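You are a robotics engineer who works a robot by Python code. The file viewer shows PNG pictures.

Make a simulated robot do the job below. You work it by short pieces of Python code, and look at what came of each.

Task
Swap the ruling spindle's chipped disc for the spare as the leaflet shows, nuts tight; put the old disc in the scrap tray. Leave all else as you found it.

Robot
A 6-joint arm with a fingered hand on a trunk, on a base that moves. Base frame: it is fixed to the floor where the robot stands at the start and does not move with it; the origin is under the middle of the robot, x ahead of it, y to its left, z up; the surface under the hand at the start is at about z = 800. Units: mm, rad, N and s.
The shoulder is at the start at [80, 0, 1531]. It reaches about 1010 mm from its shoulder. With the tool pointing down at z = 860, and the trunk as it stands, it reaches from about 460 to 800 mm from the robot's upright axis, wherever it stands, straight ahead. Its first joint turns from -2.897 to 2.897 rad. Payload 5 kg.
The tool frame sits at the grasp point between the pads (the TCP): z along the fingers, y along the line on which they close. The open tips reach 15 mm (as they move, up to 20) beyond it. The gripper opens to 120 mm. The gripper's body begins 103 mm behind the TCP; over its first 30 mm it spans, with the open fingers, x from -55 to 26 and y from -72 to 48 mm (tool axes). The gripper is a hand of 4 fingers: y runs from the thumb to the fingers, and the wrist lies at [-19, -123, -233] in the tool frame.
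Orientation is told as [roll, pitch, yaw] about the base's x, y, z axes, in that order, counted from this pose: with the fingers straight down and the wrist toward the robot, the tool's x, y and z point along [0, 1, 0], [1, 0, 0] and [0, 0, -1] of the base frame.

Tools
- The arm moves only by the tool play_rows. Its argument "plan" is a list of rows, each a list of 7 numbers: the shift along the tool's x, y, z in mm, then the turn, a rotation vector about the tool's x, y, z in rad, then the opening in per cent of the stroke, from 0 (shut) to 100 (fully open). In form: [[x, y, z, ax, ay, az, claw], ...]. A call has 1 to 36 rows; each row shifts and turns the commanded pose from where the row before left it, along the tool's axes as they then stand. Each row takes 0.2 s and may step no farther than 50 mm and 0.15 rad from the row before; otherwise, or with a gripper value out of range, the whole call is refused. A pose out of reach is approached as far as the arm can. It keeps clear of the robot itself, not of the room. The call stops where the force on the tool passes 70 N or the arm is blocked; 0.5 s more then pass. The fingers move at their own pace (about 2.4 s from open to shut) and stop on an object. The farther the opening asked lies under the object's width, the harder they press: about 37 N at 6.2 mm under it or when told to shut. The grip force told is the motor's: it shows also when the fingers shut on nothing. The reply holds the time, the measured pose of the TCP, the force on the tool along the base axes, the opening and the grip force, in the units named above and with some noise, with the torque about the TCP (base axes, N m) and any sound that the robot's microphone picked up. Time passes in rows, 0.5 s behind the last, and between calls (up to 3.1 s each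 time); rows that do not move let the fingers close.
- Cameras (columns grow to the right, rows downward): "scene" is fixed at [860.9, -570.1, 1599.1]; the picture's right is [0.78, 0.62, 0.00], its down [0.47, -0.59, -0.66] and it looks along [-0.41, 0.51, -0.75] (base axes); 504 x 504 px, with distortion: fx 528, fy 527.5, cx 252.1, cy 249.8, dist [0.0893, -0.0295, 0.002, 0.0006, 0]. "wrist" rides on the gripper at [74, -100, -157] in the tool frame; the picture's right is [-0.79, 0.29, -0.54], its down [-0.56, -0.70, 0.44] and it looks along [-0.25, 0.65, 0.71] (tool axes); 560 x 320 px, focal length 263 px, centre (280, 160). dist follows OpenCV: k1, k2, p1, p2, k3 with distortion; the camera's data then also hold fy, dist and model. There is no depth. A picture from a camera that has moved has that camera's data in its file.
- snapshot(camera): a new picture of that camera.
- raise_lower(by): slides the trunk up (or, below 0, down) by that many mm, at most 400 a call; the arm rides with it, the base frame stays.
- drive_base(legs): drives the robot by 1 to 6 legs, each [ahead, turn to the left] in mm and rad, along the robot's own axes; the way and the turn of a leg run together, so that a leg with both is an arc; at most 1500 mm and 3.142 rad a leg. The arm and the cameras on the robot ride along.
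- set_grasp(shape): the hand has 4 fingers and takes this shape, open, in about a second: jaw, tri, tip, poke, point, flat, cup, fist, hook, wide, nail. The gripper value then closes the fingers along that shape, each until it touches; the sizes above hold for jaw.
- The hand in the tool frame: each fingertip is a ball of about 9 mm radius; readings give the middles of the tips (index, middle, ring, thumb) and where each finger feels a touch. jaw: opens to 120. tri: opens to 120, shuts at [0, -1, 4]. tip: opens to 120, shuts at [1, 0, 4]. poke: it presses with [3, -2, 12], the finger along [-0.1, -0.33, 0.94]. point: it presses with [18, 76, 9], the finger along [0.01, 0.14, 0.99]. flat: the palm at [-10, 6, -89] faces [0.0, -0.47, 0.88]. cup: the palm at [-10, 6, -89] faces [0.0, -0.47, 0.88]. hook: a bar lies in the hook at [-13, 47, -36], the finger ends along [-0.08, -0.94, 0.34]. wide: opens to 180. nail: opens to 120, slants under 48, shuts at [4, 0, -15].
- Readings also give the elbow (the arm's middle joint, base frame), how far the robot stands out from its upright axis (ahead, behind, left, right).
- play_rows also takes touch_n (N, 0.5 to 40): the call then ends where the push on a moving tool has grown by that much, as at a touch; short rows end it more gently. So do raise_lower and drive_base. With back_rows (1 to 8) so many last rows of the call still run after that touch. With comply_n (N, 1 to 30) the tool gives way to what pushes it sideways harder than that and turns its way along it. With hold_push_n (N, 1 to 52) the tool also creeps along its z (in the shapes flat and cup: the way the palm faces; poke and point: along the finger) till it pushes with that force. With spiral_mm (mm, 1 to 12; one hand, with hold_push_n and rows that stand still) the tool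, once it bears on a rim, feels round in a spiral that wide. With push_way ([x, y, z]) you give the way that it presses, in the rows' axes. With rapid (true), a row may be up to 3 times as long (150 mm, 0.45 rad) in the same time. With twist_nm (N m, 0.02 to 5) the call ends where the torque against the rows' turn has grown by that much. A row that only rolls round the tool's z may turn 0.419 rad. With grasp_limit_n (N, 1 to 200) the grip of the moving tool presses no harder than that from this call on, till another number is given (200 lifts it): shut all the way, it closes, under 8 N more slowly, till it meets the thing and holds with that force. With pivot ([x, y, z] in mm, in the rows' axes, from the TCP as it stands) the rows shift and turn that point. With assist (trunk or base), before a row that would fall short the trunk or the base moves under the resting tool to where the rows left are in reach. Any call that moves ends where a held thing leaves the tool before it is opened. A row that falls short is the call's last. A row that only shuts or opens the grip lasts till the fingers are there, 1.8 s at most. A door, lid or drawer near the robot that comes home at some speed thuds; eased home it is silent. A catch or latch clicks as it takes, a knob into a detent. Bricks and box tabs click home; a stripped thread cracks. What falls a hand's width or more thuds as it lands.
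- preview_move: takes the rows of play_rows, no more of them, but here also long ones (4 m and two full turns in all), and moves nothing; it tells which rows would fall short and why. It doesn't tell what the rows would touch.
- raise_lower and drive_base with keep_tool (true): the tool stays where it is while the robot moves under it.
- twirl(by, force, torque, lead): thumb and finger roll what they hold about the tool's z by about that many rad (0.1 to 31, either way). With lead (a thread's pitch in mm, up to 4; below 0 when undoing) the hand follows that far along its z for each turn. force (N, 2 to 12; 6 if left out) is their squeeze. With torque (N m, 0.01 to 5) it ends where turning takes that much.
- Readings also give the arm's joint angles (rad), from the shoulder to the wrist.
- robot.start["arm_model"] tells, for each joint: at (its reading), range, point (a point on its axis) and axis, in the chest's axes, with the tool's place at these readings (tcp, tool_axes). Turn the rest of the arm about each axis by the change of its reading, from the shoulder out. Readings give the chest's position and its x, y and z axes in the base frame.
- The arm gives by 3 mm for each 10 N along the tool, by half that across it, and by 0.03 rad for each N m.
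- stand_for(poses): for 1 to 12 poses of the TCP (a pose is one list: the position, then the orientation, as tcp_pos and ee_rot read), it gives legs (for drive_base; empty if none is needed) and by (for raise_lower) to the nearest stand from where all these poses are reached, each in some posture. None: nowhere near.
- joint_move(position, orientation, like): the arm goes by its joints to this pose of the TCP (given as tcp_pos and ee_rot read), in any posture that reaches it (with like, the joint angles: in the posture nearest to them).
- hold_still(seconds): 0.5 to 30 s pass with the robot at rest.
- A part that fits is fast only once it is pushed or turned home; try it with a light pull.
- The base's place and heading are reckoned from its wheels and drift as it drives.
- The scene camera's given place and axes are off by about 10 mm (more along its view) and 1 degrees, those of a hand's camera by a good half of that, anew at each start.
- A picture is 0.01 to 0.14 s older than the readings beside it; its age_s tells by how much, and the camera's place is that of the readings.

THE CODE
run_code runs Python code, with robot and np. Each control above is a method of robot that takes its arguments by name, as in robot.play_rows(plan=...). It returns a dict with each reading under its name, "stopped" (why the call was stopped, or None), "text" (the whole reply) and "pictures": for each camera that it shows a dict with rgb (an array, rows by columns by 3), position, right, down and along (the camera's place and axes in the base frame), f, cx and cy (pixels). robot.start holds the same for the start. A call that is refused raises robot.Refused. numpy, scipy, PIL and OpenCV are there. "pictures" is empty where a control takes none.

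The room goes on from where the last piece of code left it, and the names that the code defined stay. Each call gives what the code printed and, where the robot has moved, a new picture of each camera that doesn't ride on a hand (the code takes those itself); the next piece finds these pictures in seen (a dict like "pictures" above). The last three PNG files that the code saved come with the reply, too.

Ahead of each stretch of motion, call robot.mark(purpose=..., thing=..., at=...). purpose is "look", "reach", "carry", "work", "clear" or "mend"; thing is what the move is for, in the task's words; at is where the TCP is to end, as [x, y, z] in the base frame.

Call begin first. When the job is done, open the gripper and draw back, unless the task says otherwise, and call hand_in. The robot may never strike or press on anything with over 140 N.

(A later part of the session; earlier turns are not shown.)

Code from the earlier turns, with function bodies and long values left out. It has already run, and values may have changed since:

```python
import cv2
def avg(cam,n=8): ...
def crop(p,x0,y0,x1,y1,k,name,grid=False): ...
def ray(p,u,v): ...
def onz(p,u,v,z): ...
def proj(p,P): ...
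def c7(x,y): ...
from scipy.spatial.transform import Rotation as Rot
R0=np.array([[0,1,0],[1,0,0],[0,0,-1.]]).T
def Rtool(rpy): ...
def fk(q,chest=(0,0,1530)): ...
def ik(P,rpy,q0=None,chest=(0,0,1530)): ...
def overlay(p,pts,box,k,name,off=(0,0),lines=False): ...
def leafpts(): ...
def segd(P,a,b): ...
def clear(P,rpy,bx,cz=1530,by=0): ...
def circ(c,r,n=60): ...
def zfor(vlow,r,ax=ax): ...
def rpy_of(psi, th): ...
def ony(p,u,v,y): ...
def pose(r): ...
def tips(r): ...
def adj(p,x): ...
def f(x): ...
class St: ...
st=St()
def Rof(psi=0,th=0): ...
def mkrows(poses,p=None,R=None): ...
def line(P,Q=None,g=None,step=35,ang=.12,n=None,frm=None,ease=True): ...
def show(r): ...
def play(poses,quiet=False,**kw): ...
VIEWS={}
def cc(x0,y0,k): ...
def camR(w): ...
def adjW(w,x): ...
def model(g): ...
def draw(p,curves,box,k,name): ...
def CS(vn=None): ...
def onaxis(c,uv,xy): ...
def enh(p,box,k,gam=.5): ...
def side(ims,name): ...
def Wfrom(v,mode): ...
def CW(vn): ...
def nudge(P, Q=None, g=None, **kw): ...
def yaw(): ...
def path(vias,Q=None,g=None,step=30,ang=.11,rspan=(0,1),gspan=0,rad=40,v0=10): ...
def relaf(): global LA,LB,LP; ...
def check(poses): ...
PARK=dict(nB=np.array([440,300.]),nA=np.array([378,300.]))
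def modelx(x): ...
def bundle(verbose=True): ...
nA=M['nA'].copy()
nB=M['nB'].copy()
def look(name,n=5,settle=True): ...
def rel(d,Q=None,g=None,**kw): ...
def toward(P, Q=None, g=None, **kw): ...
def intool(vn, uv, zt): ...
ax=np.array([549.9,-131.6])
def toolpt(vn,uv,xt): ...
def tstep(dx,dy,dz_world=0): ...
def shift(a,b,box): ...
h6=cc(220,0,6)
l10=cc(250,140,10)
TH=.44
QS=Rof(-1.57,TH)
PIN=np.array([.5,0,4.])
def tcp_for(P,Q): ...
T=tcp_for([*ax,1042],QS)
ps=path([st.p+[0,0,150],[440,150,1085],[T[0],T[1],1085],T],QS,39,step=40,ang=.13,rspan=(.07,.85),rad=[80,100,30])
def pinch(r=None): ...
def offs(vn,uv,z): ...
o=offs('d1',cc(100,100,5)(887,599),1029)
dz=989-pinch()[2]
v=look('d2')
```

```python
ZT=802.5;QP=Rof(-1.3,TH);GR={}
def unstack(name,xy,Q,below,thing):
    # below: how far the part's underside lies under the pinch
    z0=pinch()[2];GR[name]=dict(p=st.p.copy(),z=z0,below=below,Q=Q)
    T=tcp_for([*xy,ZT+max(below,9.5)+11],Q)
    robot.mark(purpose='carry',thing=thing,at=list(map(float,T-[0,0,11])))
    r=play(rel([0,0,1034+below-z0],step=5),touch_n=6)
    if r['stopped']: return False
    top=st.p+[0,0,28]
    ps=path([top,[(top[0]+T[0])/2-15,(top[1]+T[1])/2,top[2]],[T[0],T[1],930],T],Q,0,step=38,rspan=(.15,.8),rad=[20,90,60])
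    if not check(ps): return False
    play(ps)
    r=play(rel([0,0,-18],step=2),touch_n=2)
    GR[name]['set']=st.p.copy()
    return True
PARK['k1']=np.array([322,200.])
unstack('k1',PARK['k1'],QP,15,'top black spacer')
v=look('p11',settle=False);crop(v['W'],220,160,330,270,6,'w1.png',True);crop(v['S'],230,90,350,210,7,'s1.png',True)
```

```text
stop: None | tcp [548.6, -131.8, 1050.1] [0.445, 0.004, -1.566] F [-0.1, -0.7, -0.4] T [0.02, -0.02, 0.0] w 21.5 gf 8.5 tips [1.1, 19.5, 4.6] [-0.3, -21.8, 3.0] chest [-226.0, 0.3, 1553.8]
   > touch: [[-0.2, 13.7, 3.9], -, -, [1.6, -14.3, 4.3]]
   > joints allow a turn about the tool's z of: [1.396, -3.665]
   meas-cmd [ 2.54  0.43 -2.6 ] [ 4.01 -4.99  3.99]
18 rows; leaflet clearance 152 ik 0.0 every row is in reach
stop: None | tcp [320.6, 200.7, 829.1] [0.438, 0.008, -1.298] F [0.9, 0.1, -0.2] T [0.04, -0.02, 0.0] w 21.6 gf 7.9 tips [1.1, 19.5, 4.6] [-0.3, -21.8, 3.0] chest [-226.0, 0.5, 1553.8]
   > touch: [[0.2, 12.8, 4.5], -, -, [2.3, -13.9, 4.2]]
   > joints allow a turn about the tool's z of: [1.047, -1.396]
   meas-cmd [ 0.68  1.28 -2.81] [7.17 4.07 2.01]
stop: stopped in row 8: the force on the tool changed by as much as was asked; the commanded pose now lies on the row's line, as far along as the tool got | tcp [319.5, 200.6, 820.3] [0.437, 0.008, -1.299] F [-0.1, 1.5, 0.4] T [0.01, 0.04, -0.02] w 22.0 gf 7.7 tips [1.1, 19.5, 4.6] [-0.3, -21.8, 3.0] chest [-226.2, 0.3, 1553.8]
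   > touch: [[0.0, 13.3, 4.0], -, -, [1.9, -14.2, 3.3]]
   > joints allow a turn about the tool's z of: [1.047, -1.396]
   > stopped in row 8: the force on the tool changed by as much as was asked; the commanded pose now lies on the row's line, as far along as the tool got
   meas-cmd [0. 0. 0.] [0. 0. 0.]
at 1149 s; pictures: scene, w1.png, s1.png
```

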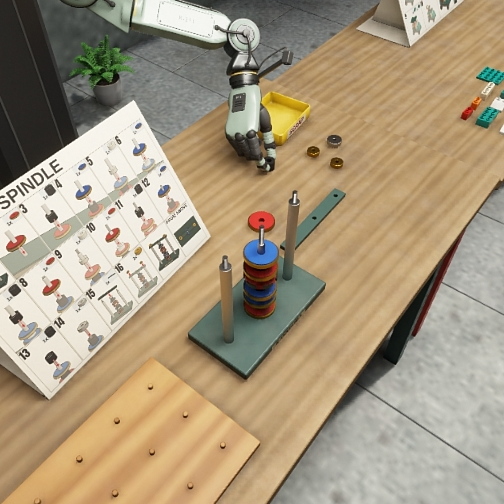

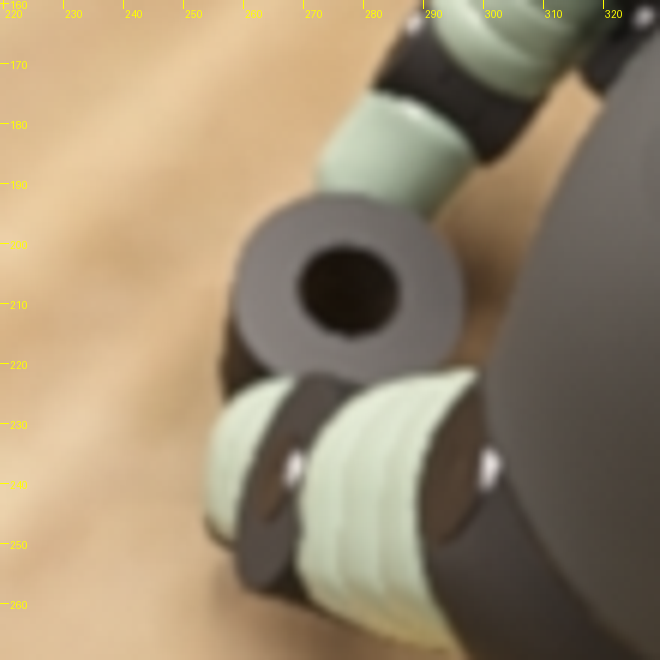

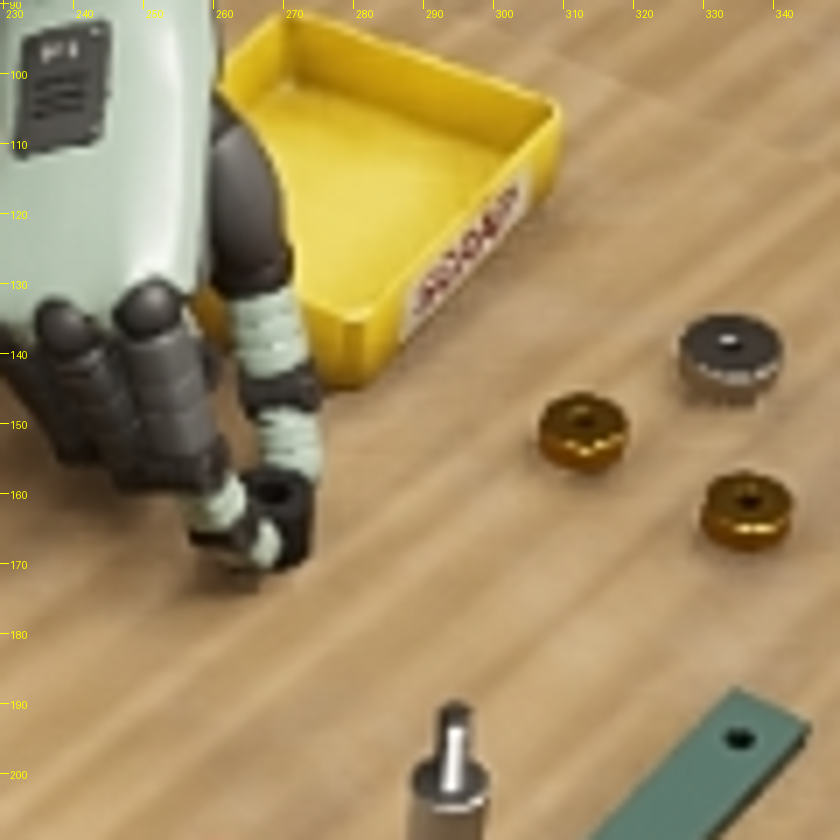

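```python
def release(g,thing,Q=None):
    robot.mark(purpose='clear',thing=thing,at=list(map(float,st.p+[0,0,60])))
    if Q is not None: st.R=Q
    play([(st.p+[0,0,.3],st.R,g)]*2,quiet=True)
def hover(g,thing,zp,zh=1042,gspan=.15):
    T=tcp_for([*ax,zh],QS)
    ps=path([[st.p[0],st.p[1],930],[(st.p[0]+T[0])/2-15,(st.p[1]+T[1])/2,1082],[T[0],T[1],1082],T],QS,g,step=40,rspan=(.15,.8),rad=[50,90,25],gspan=gspan)
    if not check(ps): raise Exception('path')
    robot.mark(purpose='reach',thing=thing,at=list(map(float,tcp_for([*ax,zp],QS))))
    play(ps)
def pin_px(vn,z=1029):
    c=CW(vn);u,v_=proj(c,[*ax,z]);x0,y0=int(u)-9,int(v_)-9
    a=c['rgb'][y0:y0+19,x0:x0+19].astype(float).min(2)
    m=(a>.5*(a.max()+np.median(a))).astype(np.uint8);n,lab,stt,cen=cv2.connectedComponentsWithStats(m)
    best=min([i for i in range(1,n) if stt[i,4]>12],key=lambda i:np.hypot(cen[i][0]+x0-u,cen[i][1]+y0-v_))
    return (cen[best][0]+x0,cen[best][1]+y0),stt[best]
def showpin(vn,extra=[],box=(210,150,340,290)):
    try:
        uv,s=pin_px(vn);o=offs(vn,uv,1029);print('pin',np.round(uv,1),s,'offset',o);extra=extra+[circ(onz(CW(vn),*uv,1029),3.6,24)]
    except Exception as e: o=None;print(e)
    draw(CW(vn),extra,box,6,'w1.png');return o
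release(32,'top black spacer',QP)
v=look('p12',settle=False);crop(v['W'],220,160,330,270,6,'w0.png',True)
hover(58,'upper blue disc',971.5)
v=look('e1');o=showpin('e1',[circ((*ax,973),28)])
```

```text
18 rows; leaflet clearance 146 ik 0.0 every row is in reach
stop: None | tcp [550.3, -133.3, 1044.3] [0.439, 0.001, -1.566] F [-0.2, 0.7, 0.2] T [0.02, -0.02, 0.01] w 67.7 gf 0.1 tips [0.4, 43.1, 5.2] [-0.2, -44.0, 3.8] chest [-226.0, 0.2, 1553.8]
   > joints allow a turn about the tool's z of: [1.396, -3.491]
   meas-cmd [ 2.56 -1.7  -1.11] [1. 1. 4.]
pin [277.6 218.9] [ 6  4  8  7 49] offset [ -2.15  -0.33 -11.99]
at 1156 s; pictures: scene, w0.png, w1.png
```

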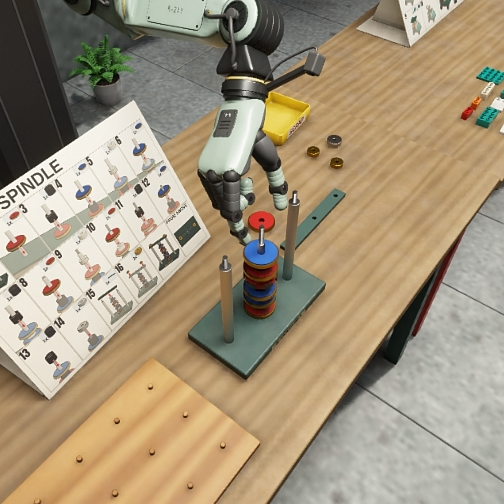

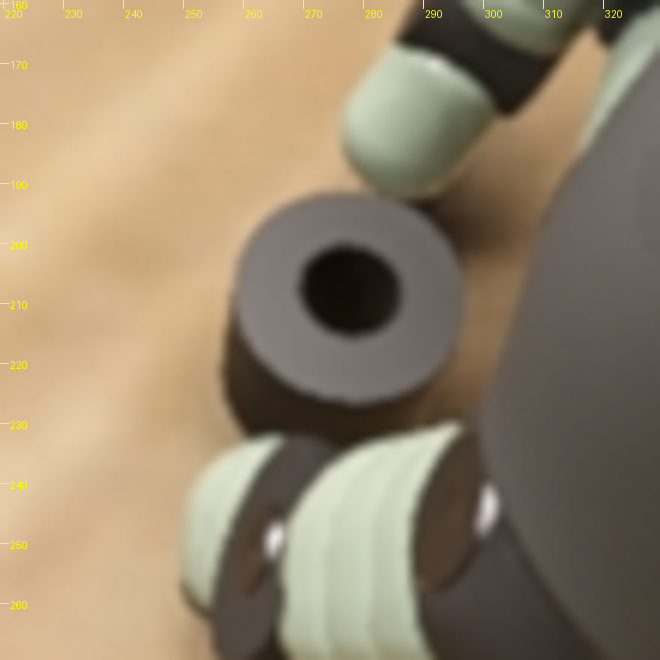

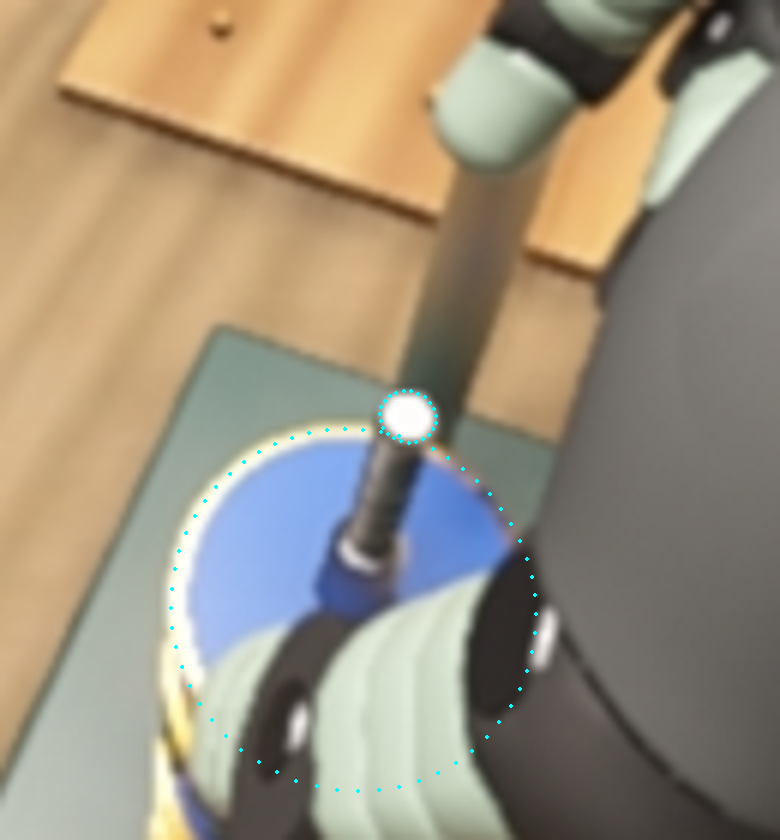

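```python
def descend_grip(o,zp,name,g=None,f=10):
    dz=zp-pinch()[2]
    r=play(path([st.p+[o[0],o[1],-15],st.p+[o[0],o[1],dz]],None,g,step=16,rad=8,v0=5))
    play(rel([0,0,0],None,0,n=1),grasp_limit_n=f,quiet=True)
    v=look(name);show(st.r);print('pinch',pinch())
    crop(v['W'],210,110,350,280,6,'w1.png',True);crop(v['S'],205,150,315,320,6,'s1.png')
descend_grip(o,970.5,'e2')
```

```text
stop: None | tcp [546.7, -134.8, 974.1] [0.439, 0.001, -1.566] F [-0.5, -0.2, -1.3] T [0.01, 0.02, -0.01] w 67.7 gf 0.1 tips [0.4, 43.1, 5.2] [-0.2, -44.0, 3.8] chest [-225.9, 0.3, 1553.8]
   > joints allow a turn about the tool's z of: [0.873, -1.222]
   meas-cmd [ 1.1  -2.87 -0.81] [1. 1. 4.]
stop: None | tcp [546.5, -134.4, 973.6] [0.439, 0.001, -1.566] F [0.0, -0.2, -0.9] T [-0.01, 0.0, 0.01] w 50.3 gf 9.5 tips [-0.3, 33.5, 5.7] [0.4, -35.6, 3.3] chest [-226.0, 0.2, 1553.8]
   > mean force: [-0.27, -0.19, 0.01]
   > touch: [[0.8, 28.2, 5.1], -, -, [0.9, -29.5, 4.3]]
pinch [ 548.65 -134.39  970.19]
at 1159 s; pictures: scene, w1.png, s1.png
```

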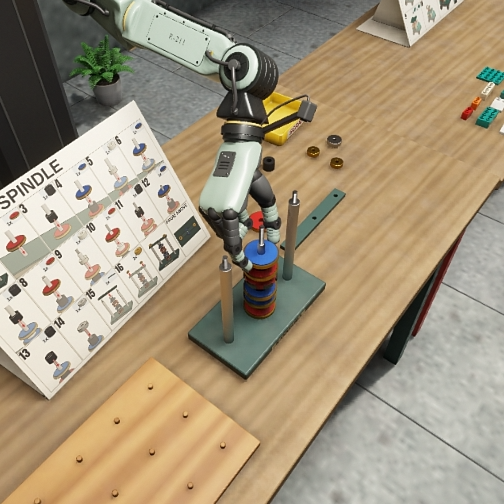

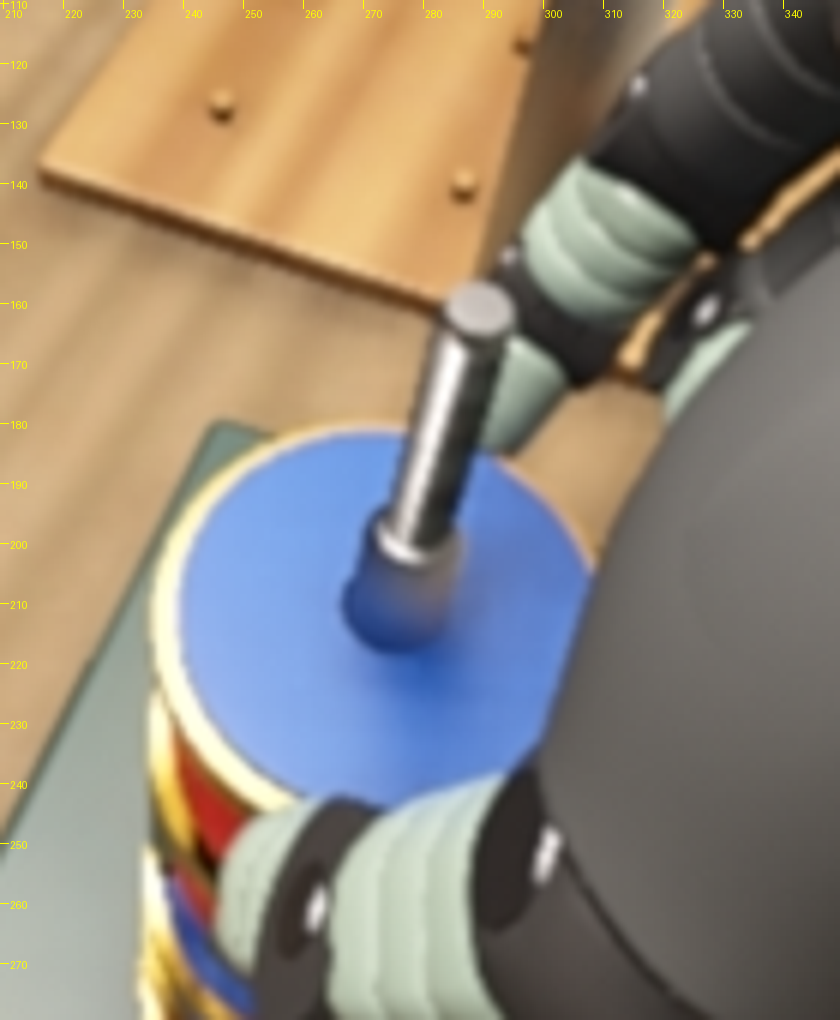

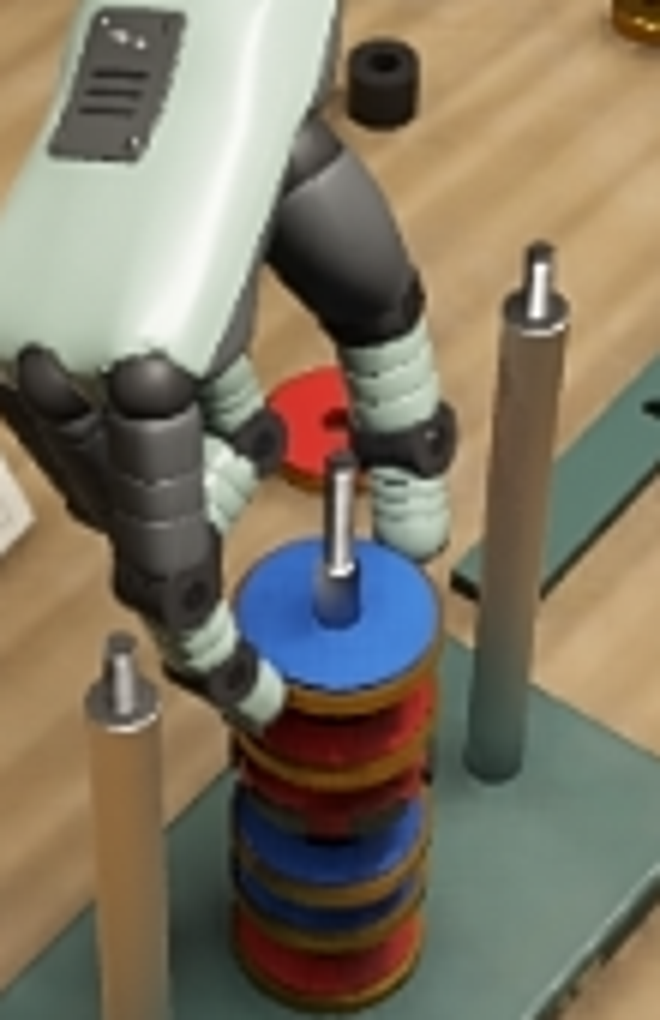

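```python
PARK['b6']=np.array([420,222.])
unstack('b6',PARK['b6'],Rof(-1.1,TH),6,'upper blue disc')
v=look('p13',settle=False);crop(v['W'],210,150,350,280,6,'w1.png',True);crop(v['S'],250,110,370,230,7,'s1.png',True)
```

```text
stop: None | tcp [546.1, -134.1, 1043.5] [0.439, 0.001, -1.566] F [-0.1, -0.2, -1.0] T [0.01, 0.02, 0.0] w 50.1 gf 9.6 tips [-0.3, 33.5, 5.7] [-0.7, -35.8, 3.2] chest [-226.0, 0.3, 1553.8]
   > touch: [[1.3, 29.1, 6.0], -, -, [1.3, -29.5, 4.0]]
   > joints allow a turn about the tool's z of: [1.396, -3.491]
   meas-cmd [ 0.5  -2.17 -1.22] [1. 1. 4.]
18 rows; leaflet clearance 149 ik 0.0 every row is in reach
stop: None | tcp [419.4, 219.9, 825.5] [0.436, 0.007, -1.1] F [0.1, -0.4, -1.5] T [-0.03, 0.03, 0.01] w 49.9 gf 10.3 tips [-0.3, 33.5, 5.7] [0.2, -36.5, 2.7] chest [-225.9, 0.4, 1553.8]
   > touch: [[1.8, 28.3, 6.5], -, -, [2.2, -29.3, 3.8]]
   > joints allow a turn about the tool's z of: [0.698, -1.222]
   meas-cmd [ 1.32 -1.12 -0.91] [4.42 6.74 0.01]
stop: stopped in row 7: the force on the tool changed by as much as was asked; the commanded pose now lies on the row's line, as far along as the tool got | tcp [419.0, 220.6, 816.6] [0.44, 0.007, -1.099] F [0.1, 0.4, 0.5] T [-0.01, -0.01, 0.0] w 49.9 gf 9.3 tips [-0.3, 33.5, 5.7] [-0.6, -35.7, 2.9] chest [-226.0, 0.4, 1553.7]
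   > touch: [[1.2, 28.1, 5.9], -, -, [1.3, -29.7, 3.5]]
   > joints allow a turn about the tool's z of: [0.524, -1.222]
   > stopped in row 7: the force on the tool changed by as much as was asked; the commanded pose now lies on the row's line, as far along as the tool got
   meas-cmd [0. 0. 0.] [0. 0. 0.]
at 1169 s; pictures: scene, w1.png, s1.png
```

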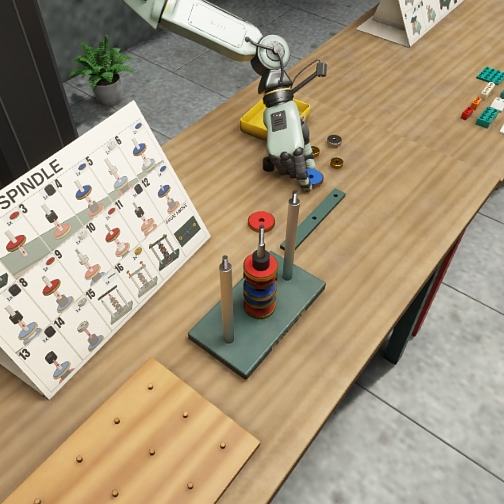

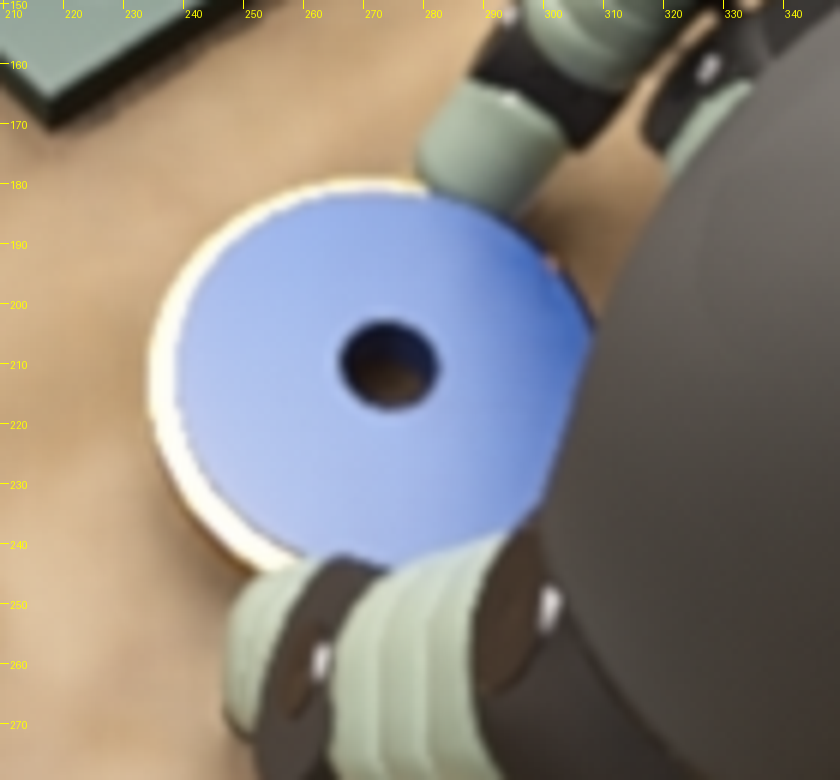

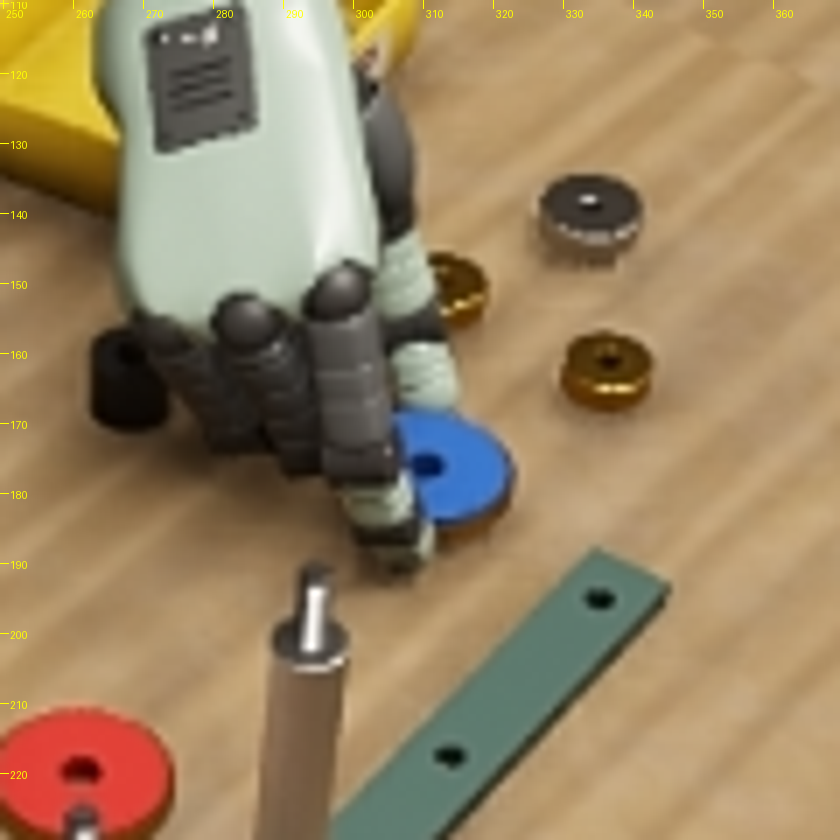

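```python
release(56,'upper blue disc',Rof(-1.1,TH))
v=look('p14',settle=False);crop(v['W'],210,150,350,280,6,'w0.png',True)
BIAS=np.array([-2.,0,0]);st.p=st.p-BIAS*0
hover(36,'second black spacer',955,gspan=.2)
v=look('f1');o=showpin('f1',[circ((*ax,964.5),14),circ((*ax,940.5),28)])
draw(CS('f1'),[circ((*ax,964.5),14,30),circ((*ax,940.5),28,40),circ((*ax,932),28,40),circ((*ax,918),28,40)],(235,215,290,300),12,'s1.png')
```

```text
18 rows; leaflet clearance 146 ik 0.0 every row is in reach
stop: None | tcp [548.4, -133.6, 1044.6] [0.437, 0.0, -1.565] F [0.3, 0.5, 0.7] T [-0.03, 0.03, 0.02] w 43.4 gf 0.0 tips [1.8, 30.5, 4.9] [0.5, -32.2, 2.8] chest [-226.0, 0.3, 1553.8]
   > joints allow a turn about the tool's z of: [1.396, -3.491]
   meas-cmd [ 0.66 -2.   -0.81] [-0.01  3.    5.  ]
pin [275.6 218.9] [ 7  5  8  7 50] offset [ -0.77   0.02 -12.29]
at 1175 s; pictures: scene, w0.png, w1.png, s1.png
```

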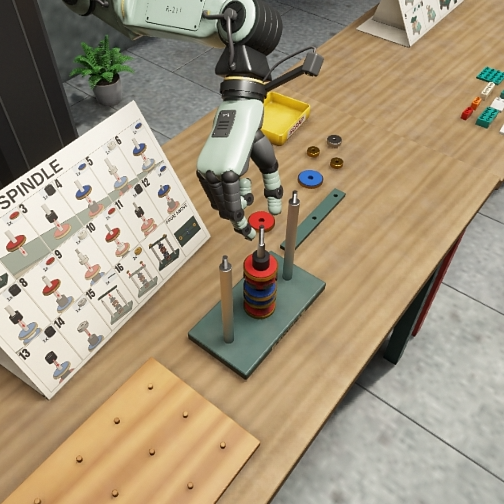

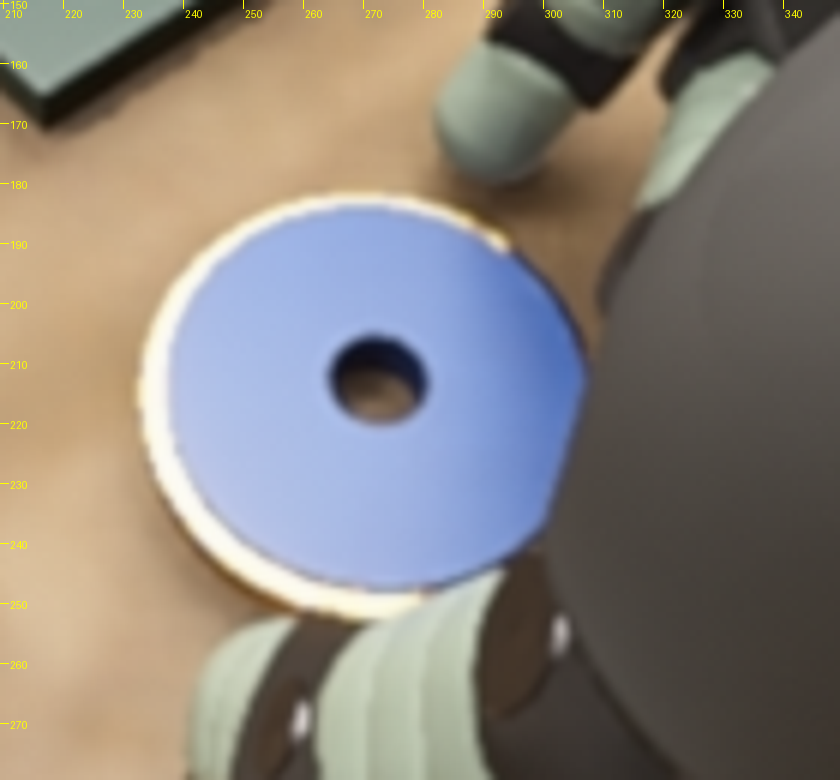

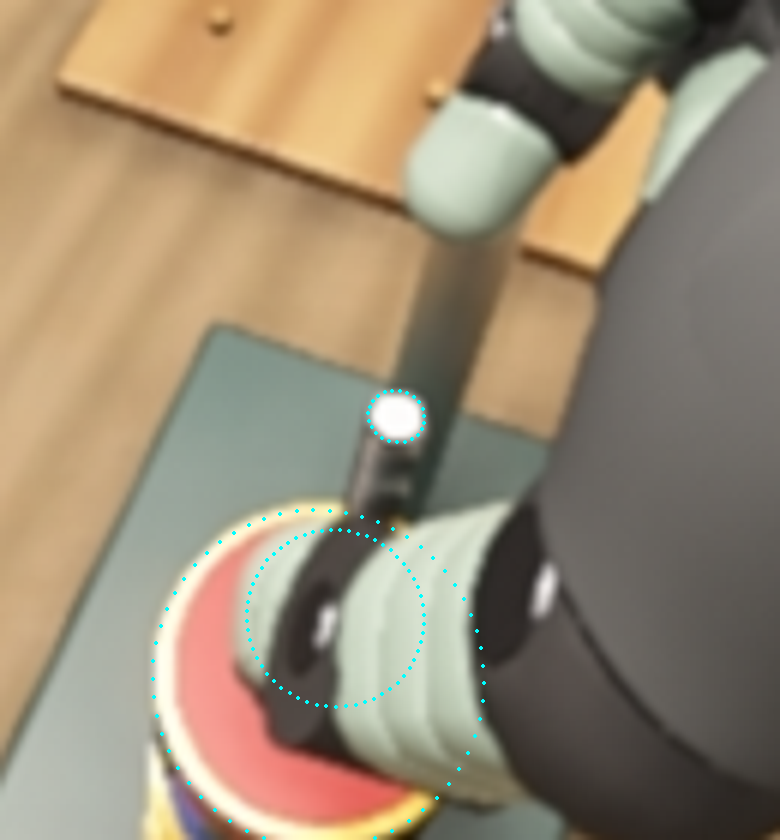

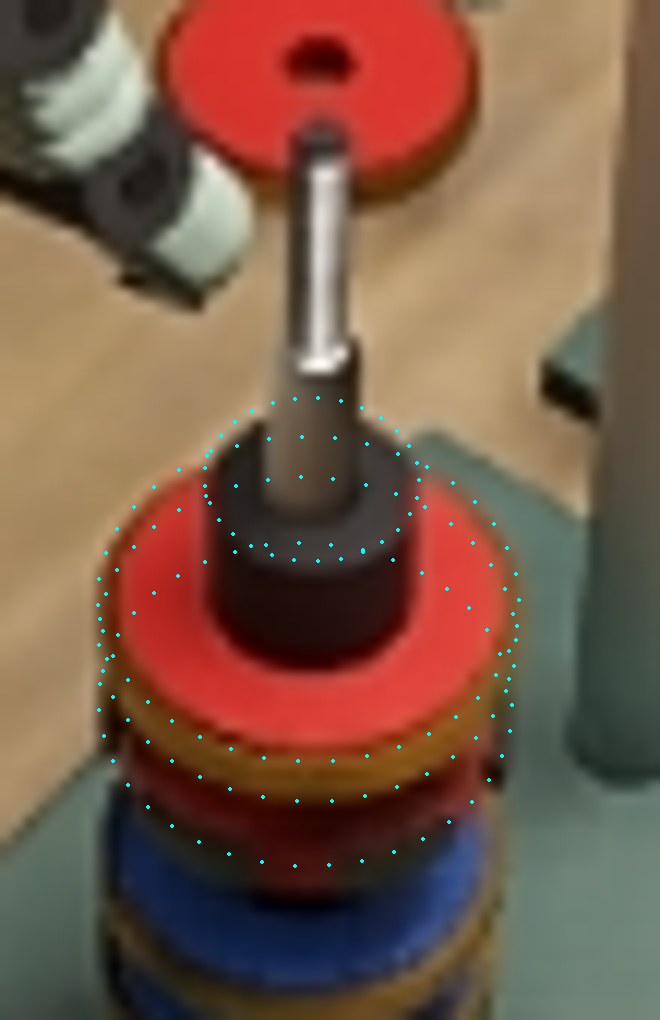

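```python
descend_grip(o,955,'f2',f=8)
```

```text
stop: None | tcp [547.2, -131.6, 958.0] [0.439, 0.0, -1.565] F [0.2, 1.1, -0.6] T [0.01, 0.03, -0.02] w 43.4 gf 0.1 tips [1.8, 30.5, 4.9] [0.5, -32.2, 2.8] chest [-225.8, 0.2, 1553.8]
   > joints allow a turn about the tool's z of: [0.698, -1.047]
   meas-cmd [ 0.23 -0.02 -1.12] [-0.  1.  5.]
stop: None | tcp [547.6, -133.0, 957.0] [0.437, 0.0, -1.565] F [0.2, -1.0, 0.3] T [-0.02, -0.01, -0.01] w 20.8 gf 7.9 tips [1.0, 18.7, 5.2] [-0.4, -22.2, 4.3] chest [-226.0, -0.0, 1553.8]
   > mean force: [0.0, -1.46, 0.39]
   > touch: [[-0.1, 12.7, 4.9], -, -, [0.7, -14.2, 4.3]]
pinch [ 549.75 -132.99  953.59]
at 1179 s; pictures: scene, w1.png, s1.png
```

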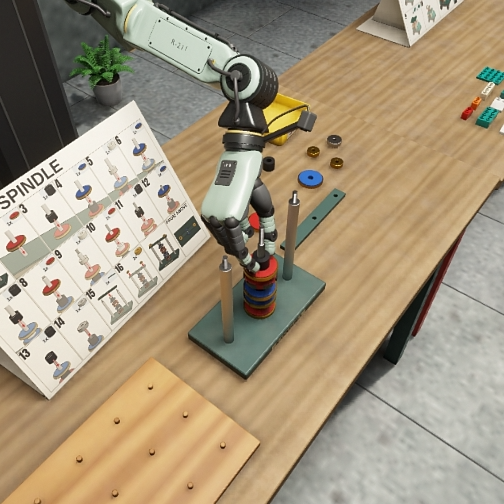

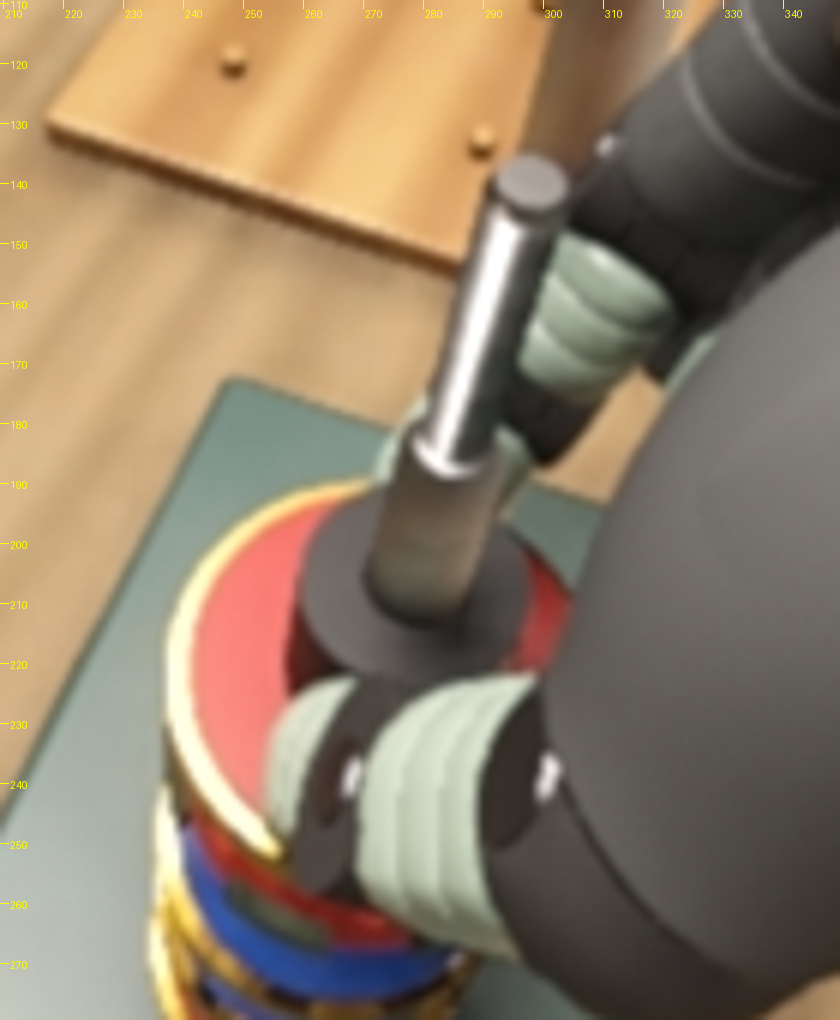

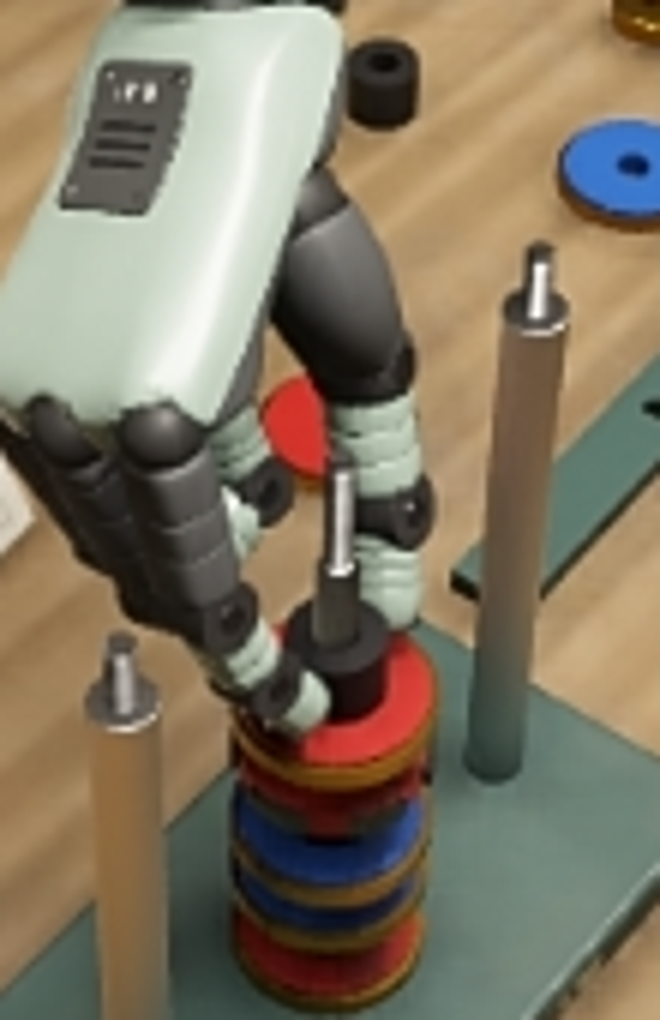

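```python
PARK['k2']=np.array([322,128.])
ok=unstack('k2',PARK['k2'],QP,13.5,'second black spacer')
v=look('p15',settle=False);crop(v['W'],210,150,350,280,6,'w1.png',True);crop(v['S'],200,120,320,240,7,'s1.png',True)
```

```text
stop: None | tcp [550.0, -132.1, 1052.1] [0.437, 0.0, -1.565] F [-0.4, 0.1, 0.5] T [0.01, -0.01, 0.0] w 20.8 gf 8.1 tips [1.0, 18.7, 5.2] [-0.4, -22.2, 4.3] chest [-226.0, 0.3, 1553.8]
   > touch: [[-0.2, 12.6, 4.9], -, -, [1.1, -15.4, 4.2]]
   > joints allow a turn about the tool's z of: [1.396, -3.665]
   meas-cmd [ 3.03 -0.52 -0.93] [-0.01  3.    5.  ]
17 rows; leaflet clearance 153 ik 0.0 every row is in reach
stop: None | tcp [319.9, 128.4, 829.3] [0.437, 0.004, -1.303] F [-0.7, -0.2, 0.0] T [0.0, -0.01, -0.03] w 20.8 gf 7.7 tips [1.0, 18.7, 5.2] [-0.4, -22.2, 4.3] chest [-225.8, 0.6, 1553.8]
   > touch: [[0.8, 13.1, 4.7], -, -, [1.6, -14.6, 4.2]]
   > joints allow a turn about the tool's z of: [1.222, -1.222]
   meas-cmd [-0.02  0.98 -1.11] [ 3.06  3.96 -2.99]
stop: stopped in row 8: the force on the tool changed by as much as was asked; the commanded pose now lies on the row's line, as far along as the tool got | tcp [319.8, 126.6, 817.0] [0.436, 0.005, -1.304] F [-0.4, -0.5, 2.3] T [-0.02, -0.01, 0.02] w 20.8 gf 7.9 tips [1.0, 18.7, 5.2] [-0.4, -22.2, 4.3] chest [-226.3, 0.3, 1553.8]
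   > touch: [[0.1, 13.4, 5.4], -, -, [0.9, -14.3, 3.9]]
   > joints allow a turn about the tool's z of: [1.222, -1.222]
   > stopped in row 8: the force on the tool changed by as much as was asked; the commanded pose now lies on the row's line, as far along as the tool got
   meas-cmd [0. 0. 0.] [0. 0. 0.]
at 1189 s; pictures: scene, w1.png, s1.png
```

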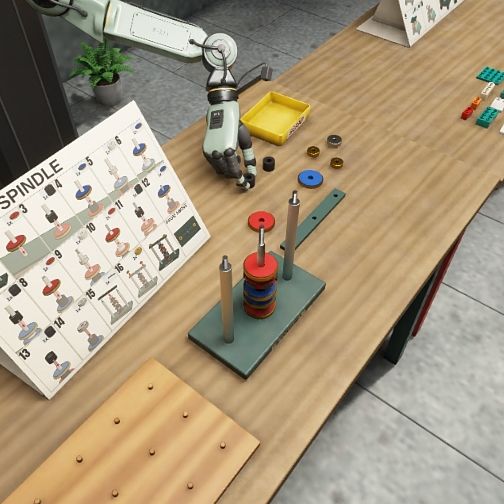

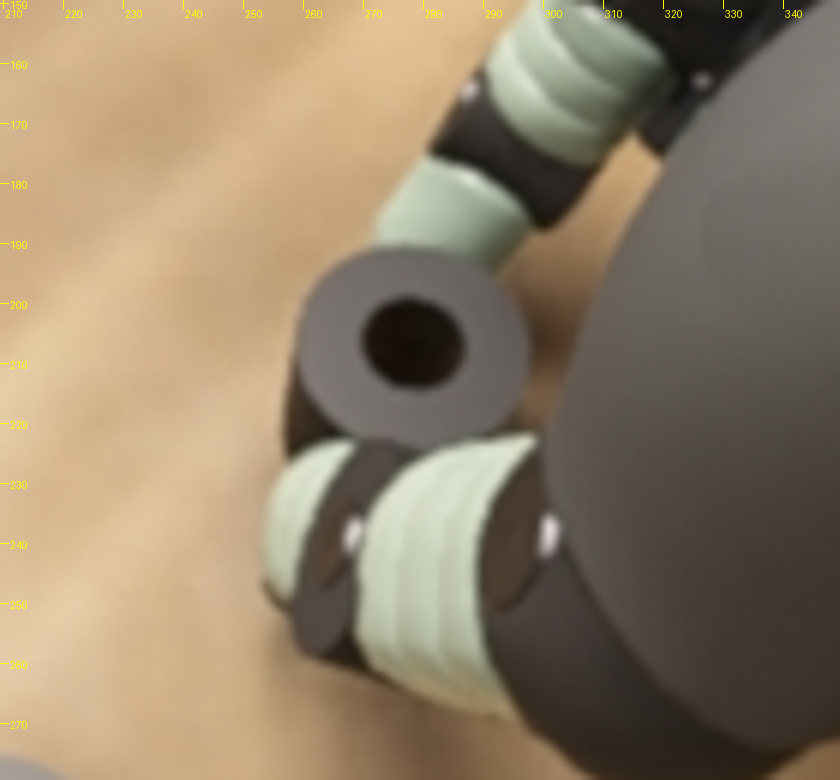

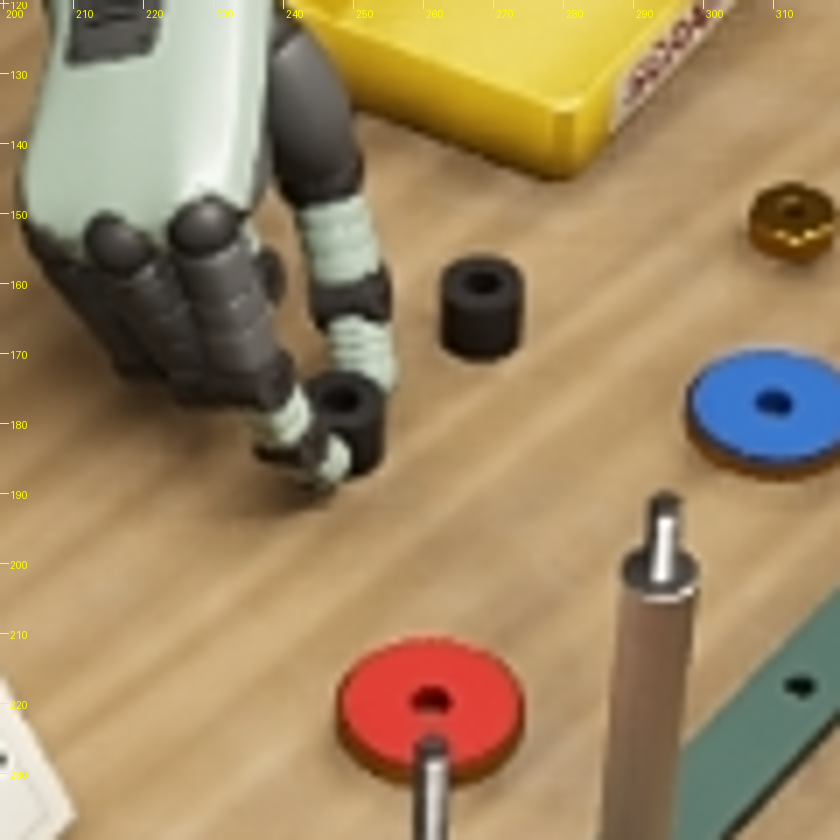

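```python
release(32,'second black spacer',QP)
v=look('p16',settle=False)
hover(57,'sound red disc',938.5,gspan=.2)
v=look('g1');o=showpin('g1',[circ((*ax,941),28)])
crop(v['S'],200,130,340,310,6,'s1.png')
```

```text
17 rows; leaflet clearance 146 ik 0.0 every row is in reach
stop: None | tcp [547.4, -131.7, 1045.6] [0.439, 0.004, -1.566] F [0.3, -0.4, 0.1] T [-0.03, -0.02, 0.03] w 66.2 gf 0.0 tips [-0.2, 43.0, 4.5] [-0.1, -43.8, 4.5] chest [-226.2, 0.4, 1553.8]
   > joints allow a turn about the tool's z of: [1.396, -3.665]
   meas-cmd [-0.34 -0.1   0.19] [4.   1.01 4.  ]
pin [275. 217.] [ 6  5  9  7 49] offset [  0.23  -1.7  -13.09]
at 1195 s; pictures: scene, w1.png, s1.png
```

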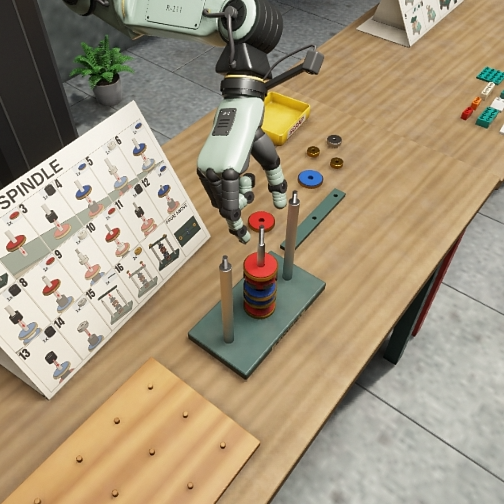

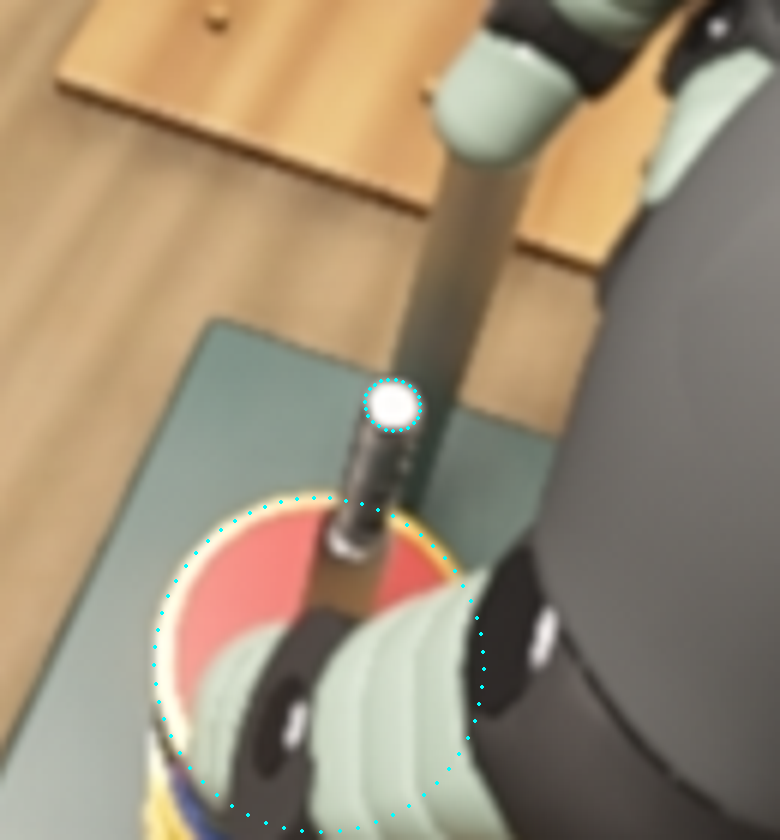

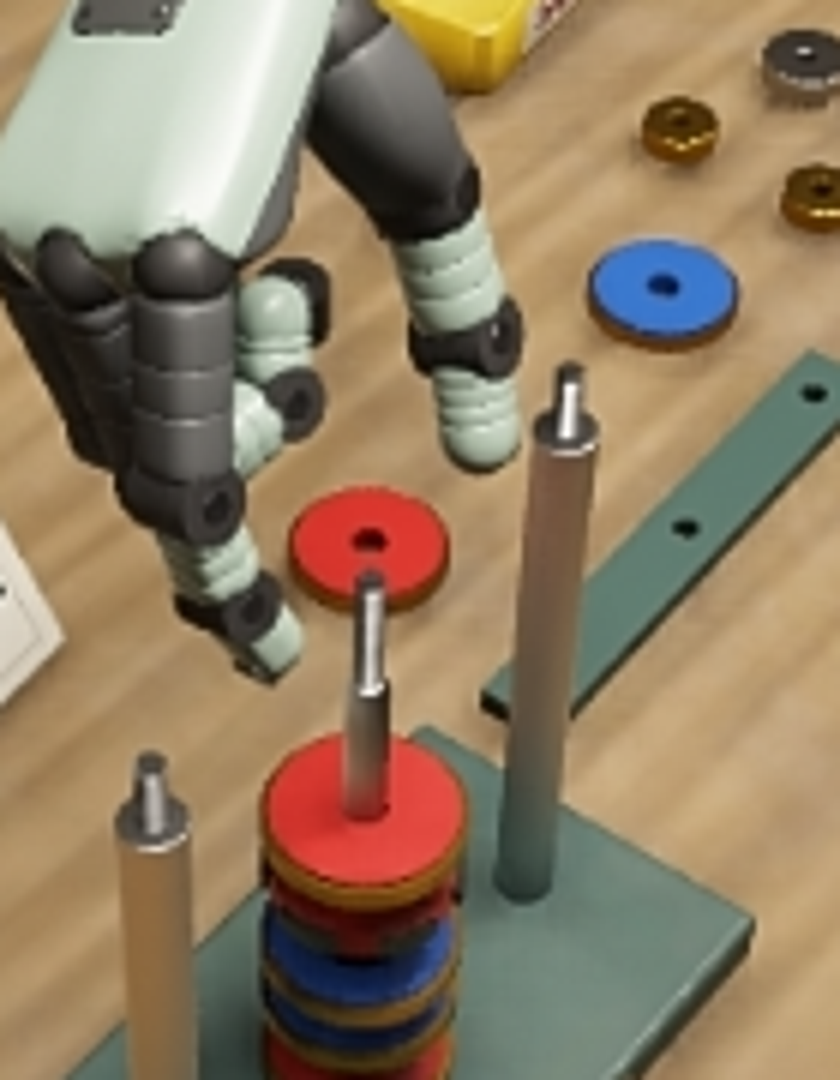

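```python
descend_grip(o+[0,-.3,0],939.3,'g2',f=10)
```

```text
stop: None | tcp [548.9, -133.2, 940.9] [0.44, 0.004, -1.566] F [-0.4, -0.1, 0.9] T [-0.02, 0.01, -0.02] w 66.2 gf 0.1 tips [-0.2, 43.0, 4.5] [-0.1, -43.8, 4.5] chest [-225.8, 0.3, 1553.8]
   > joints allow a turn about the tool's z of: [0.524, -1.047]
   meas-cmd [ 0.93  0.4  -1.71] [4.   0.01 4.  ]
stop: None | tcp [548.7, -133.2, 940.7] [0.439, 0.004, -1.566] F [0.4, 0.6, -0.4] T [-0.04, 0.01, 0.04] w 52.6 gf 10.2 tips [0.2, 34.7, 4.1] [0.0, -35.8, 3.3] chest [-226.0, 0.3, 1553.8]
   > mean force: [0.02, 0.07, 0.06]
   > touch: [[-1.3, 29.3, 3.3], -, -, [0.0, -28.5, 3.1]]
pinch [ 550.85 -133.18  937.29]
at 1199 s; pictures: scene, w1.png, s1.png
```

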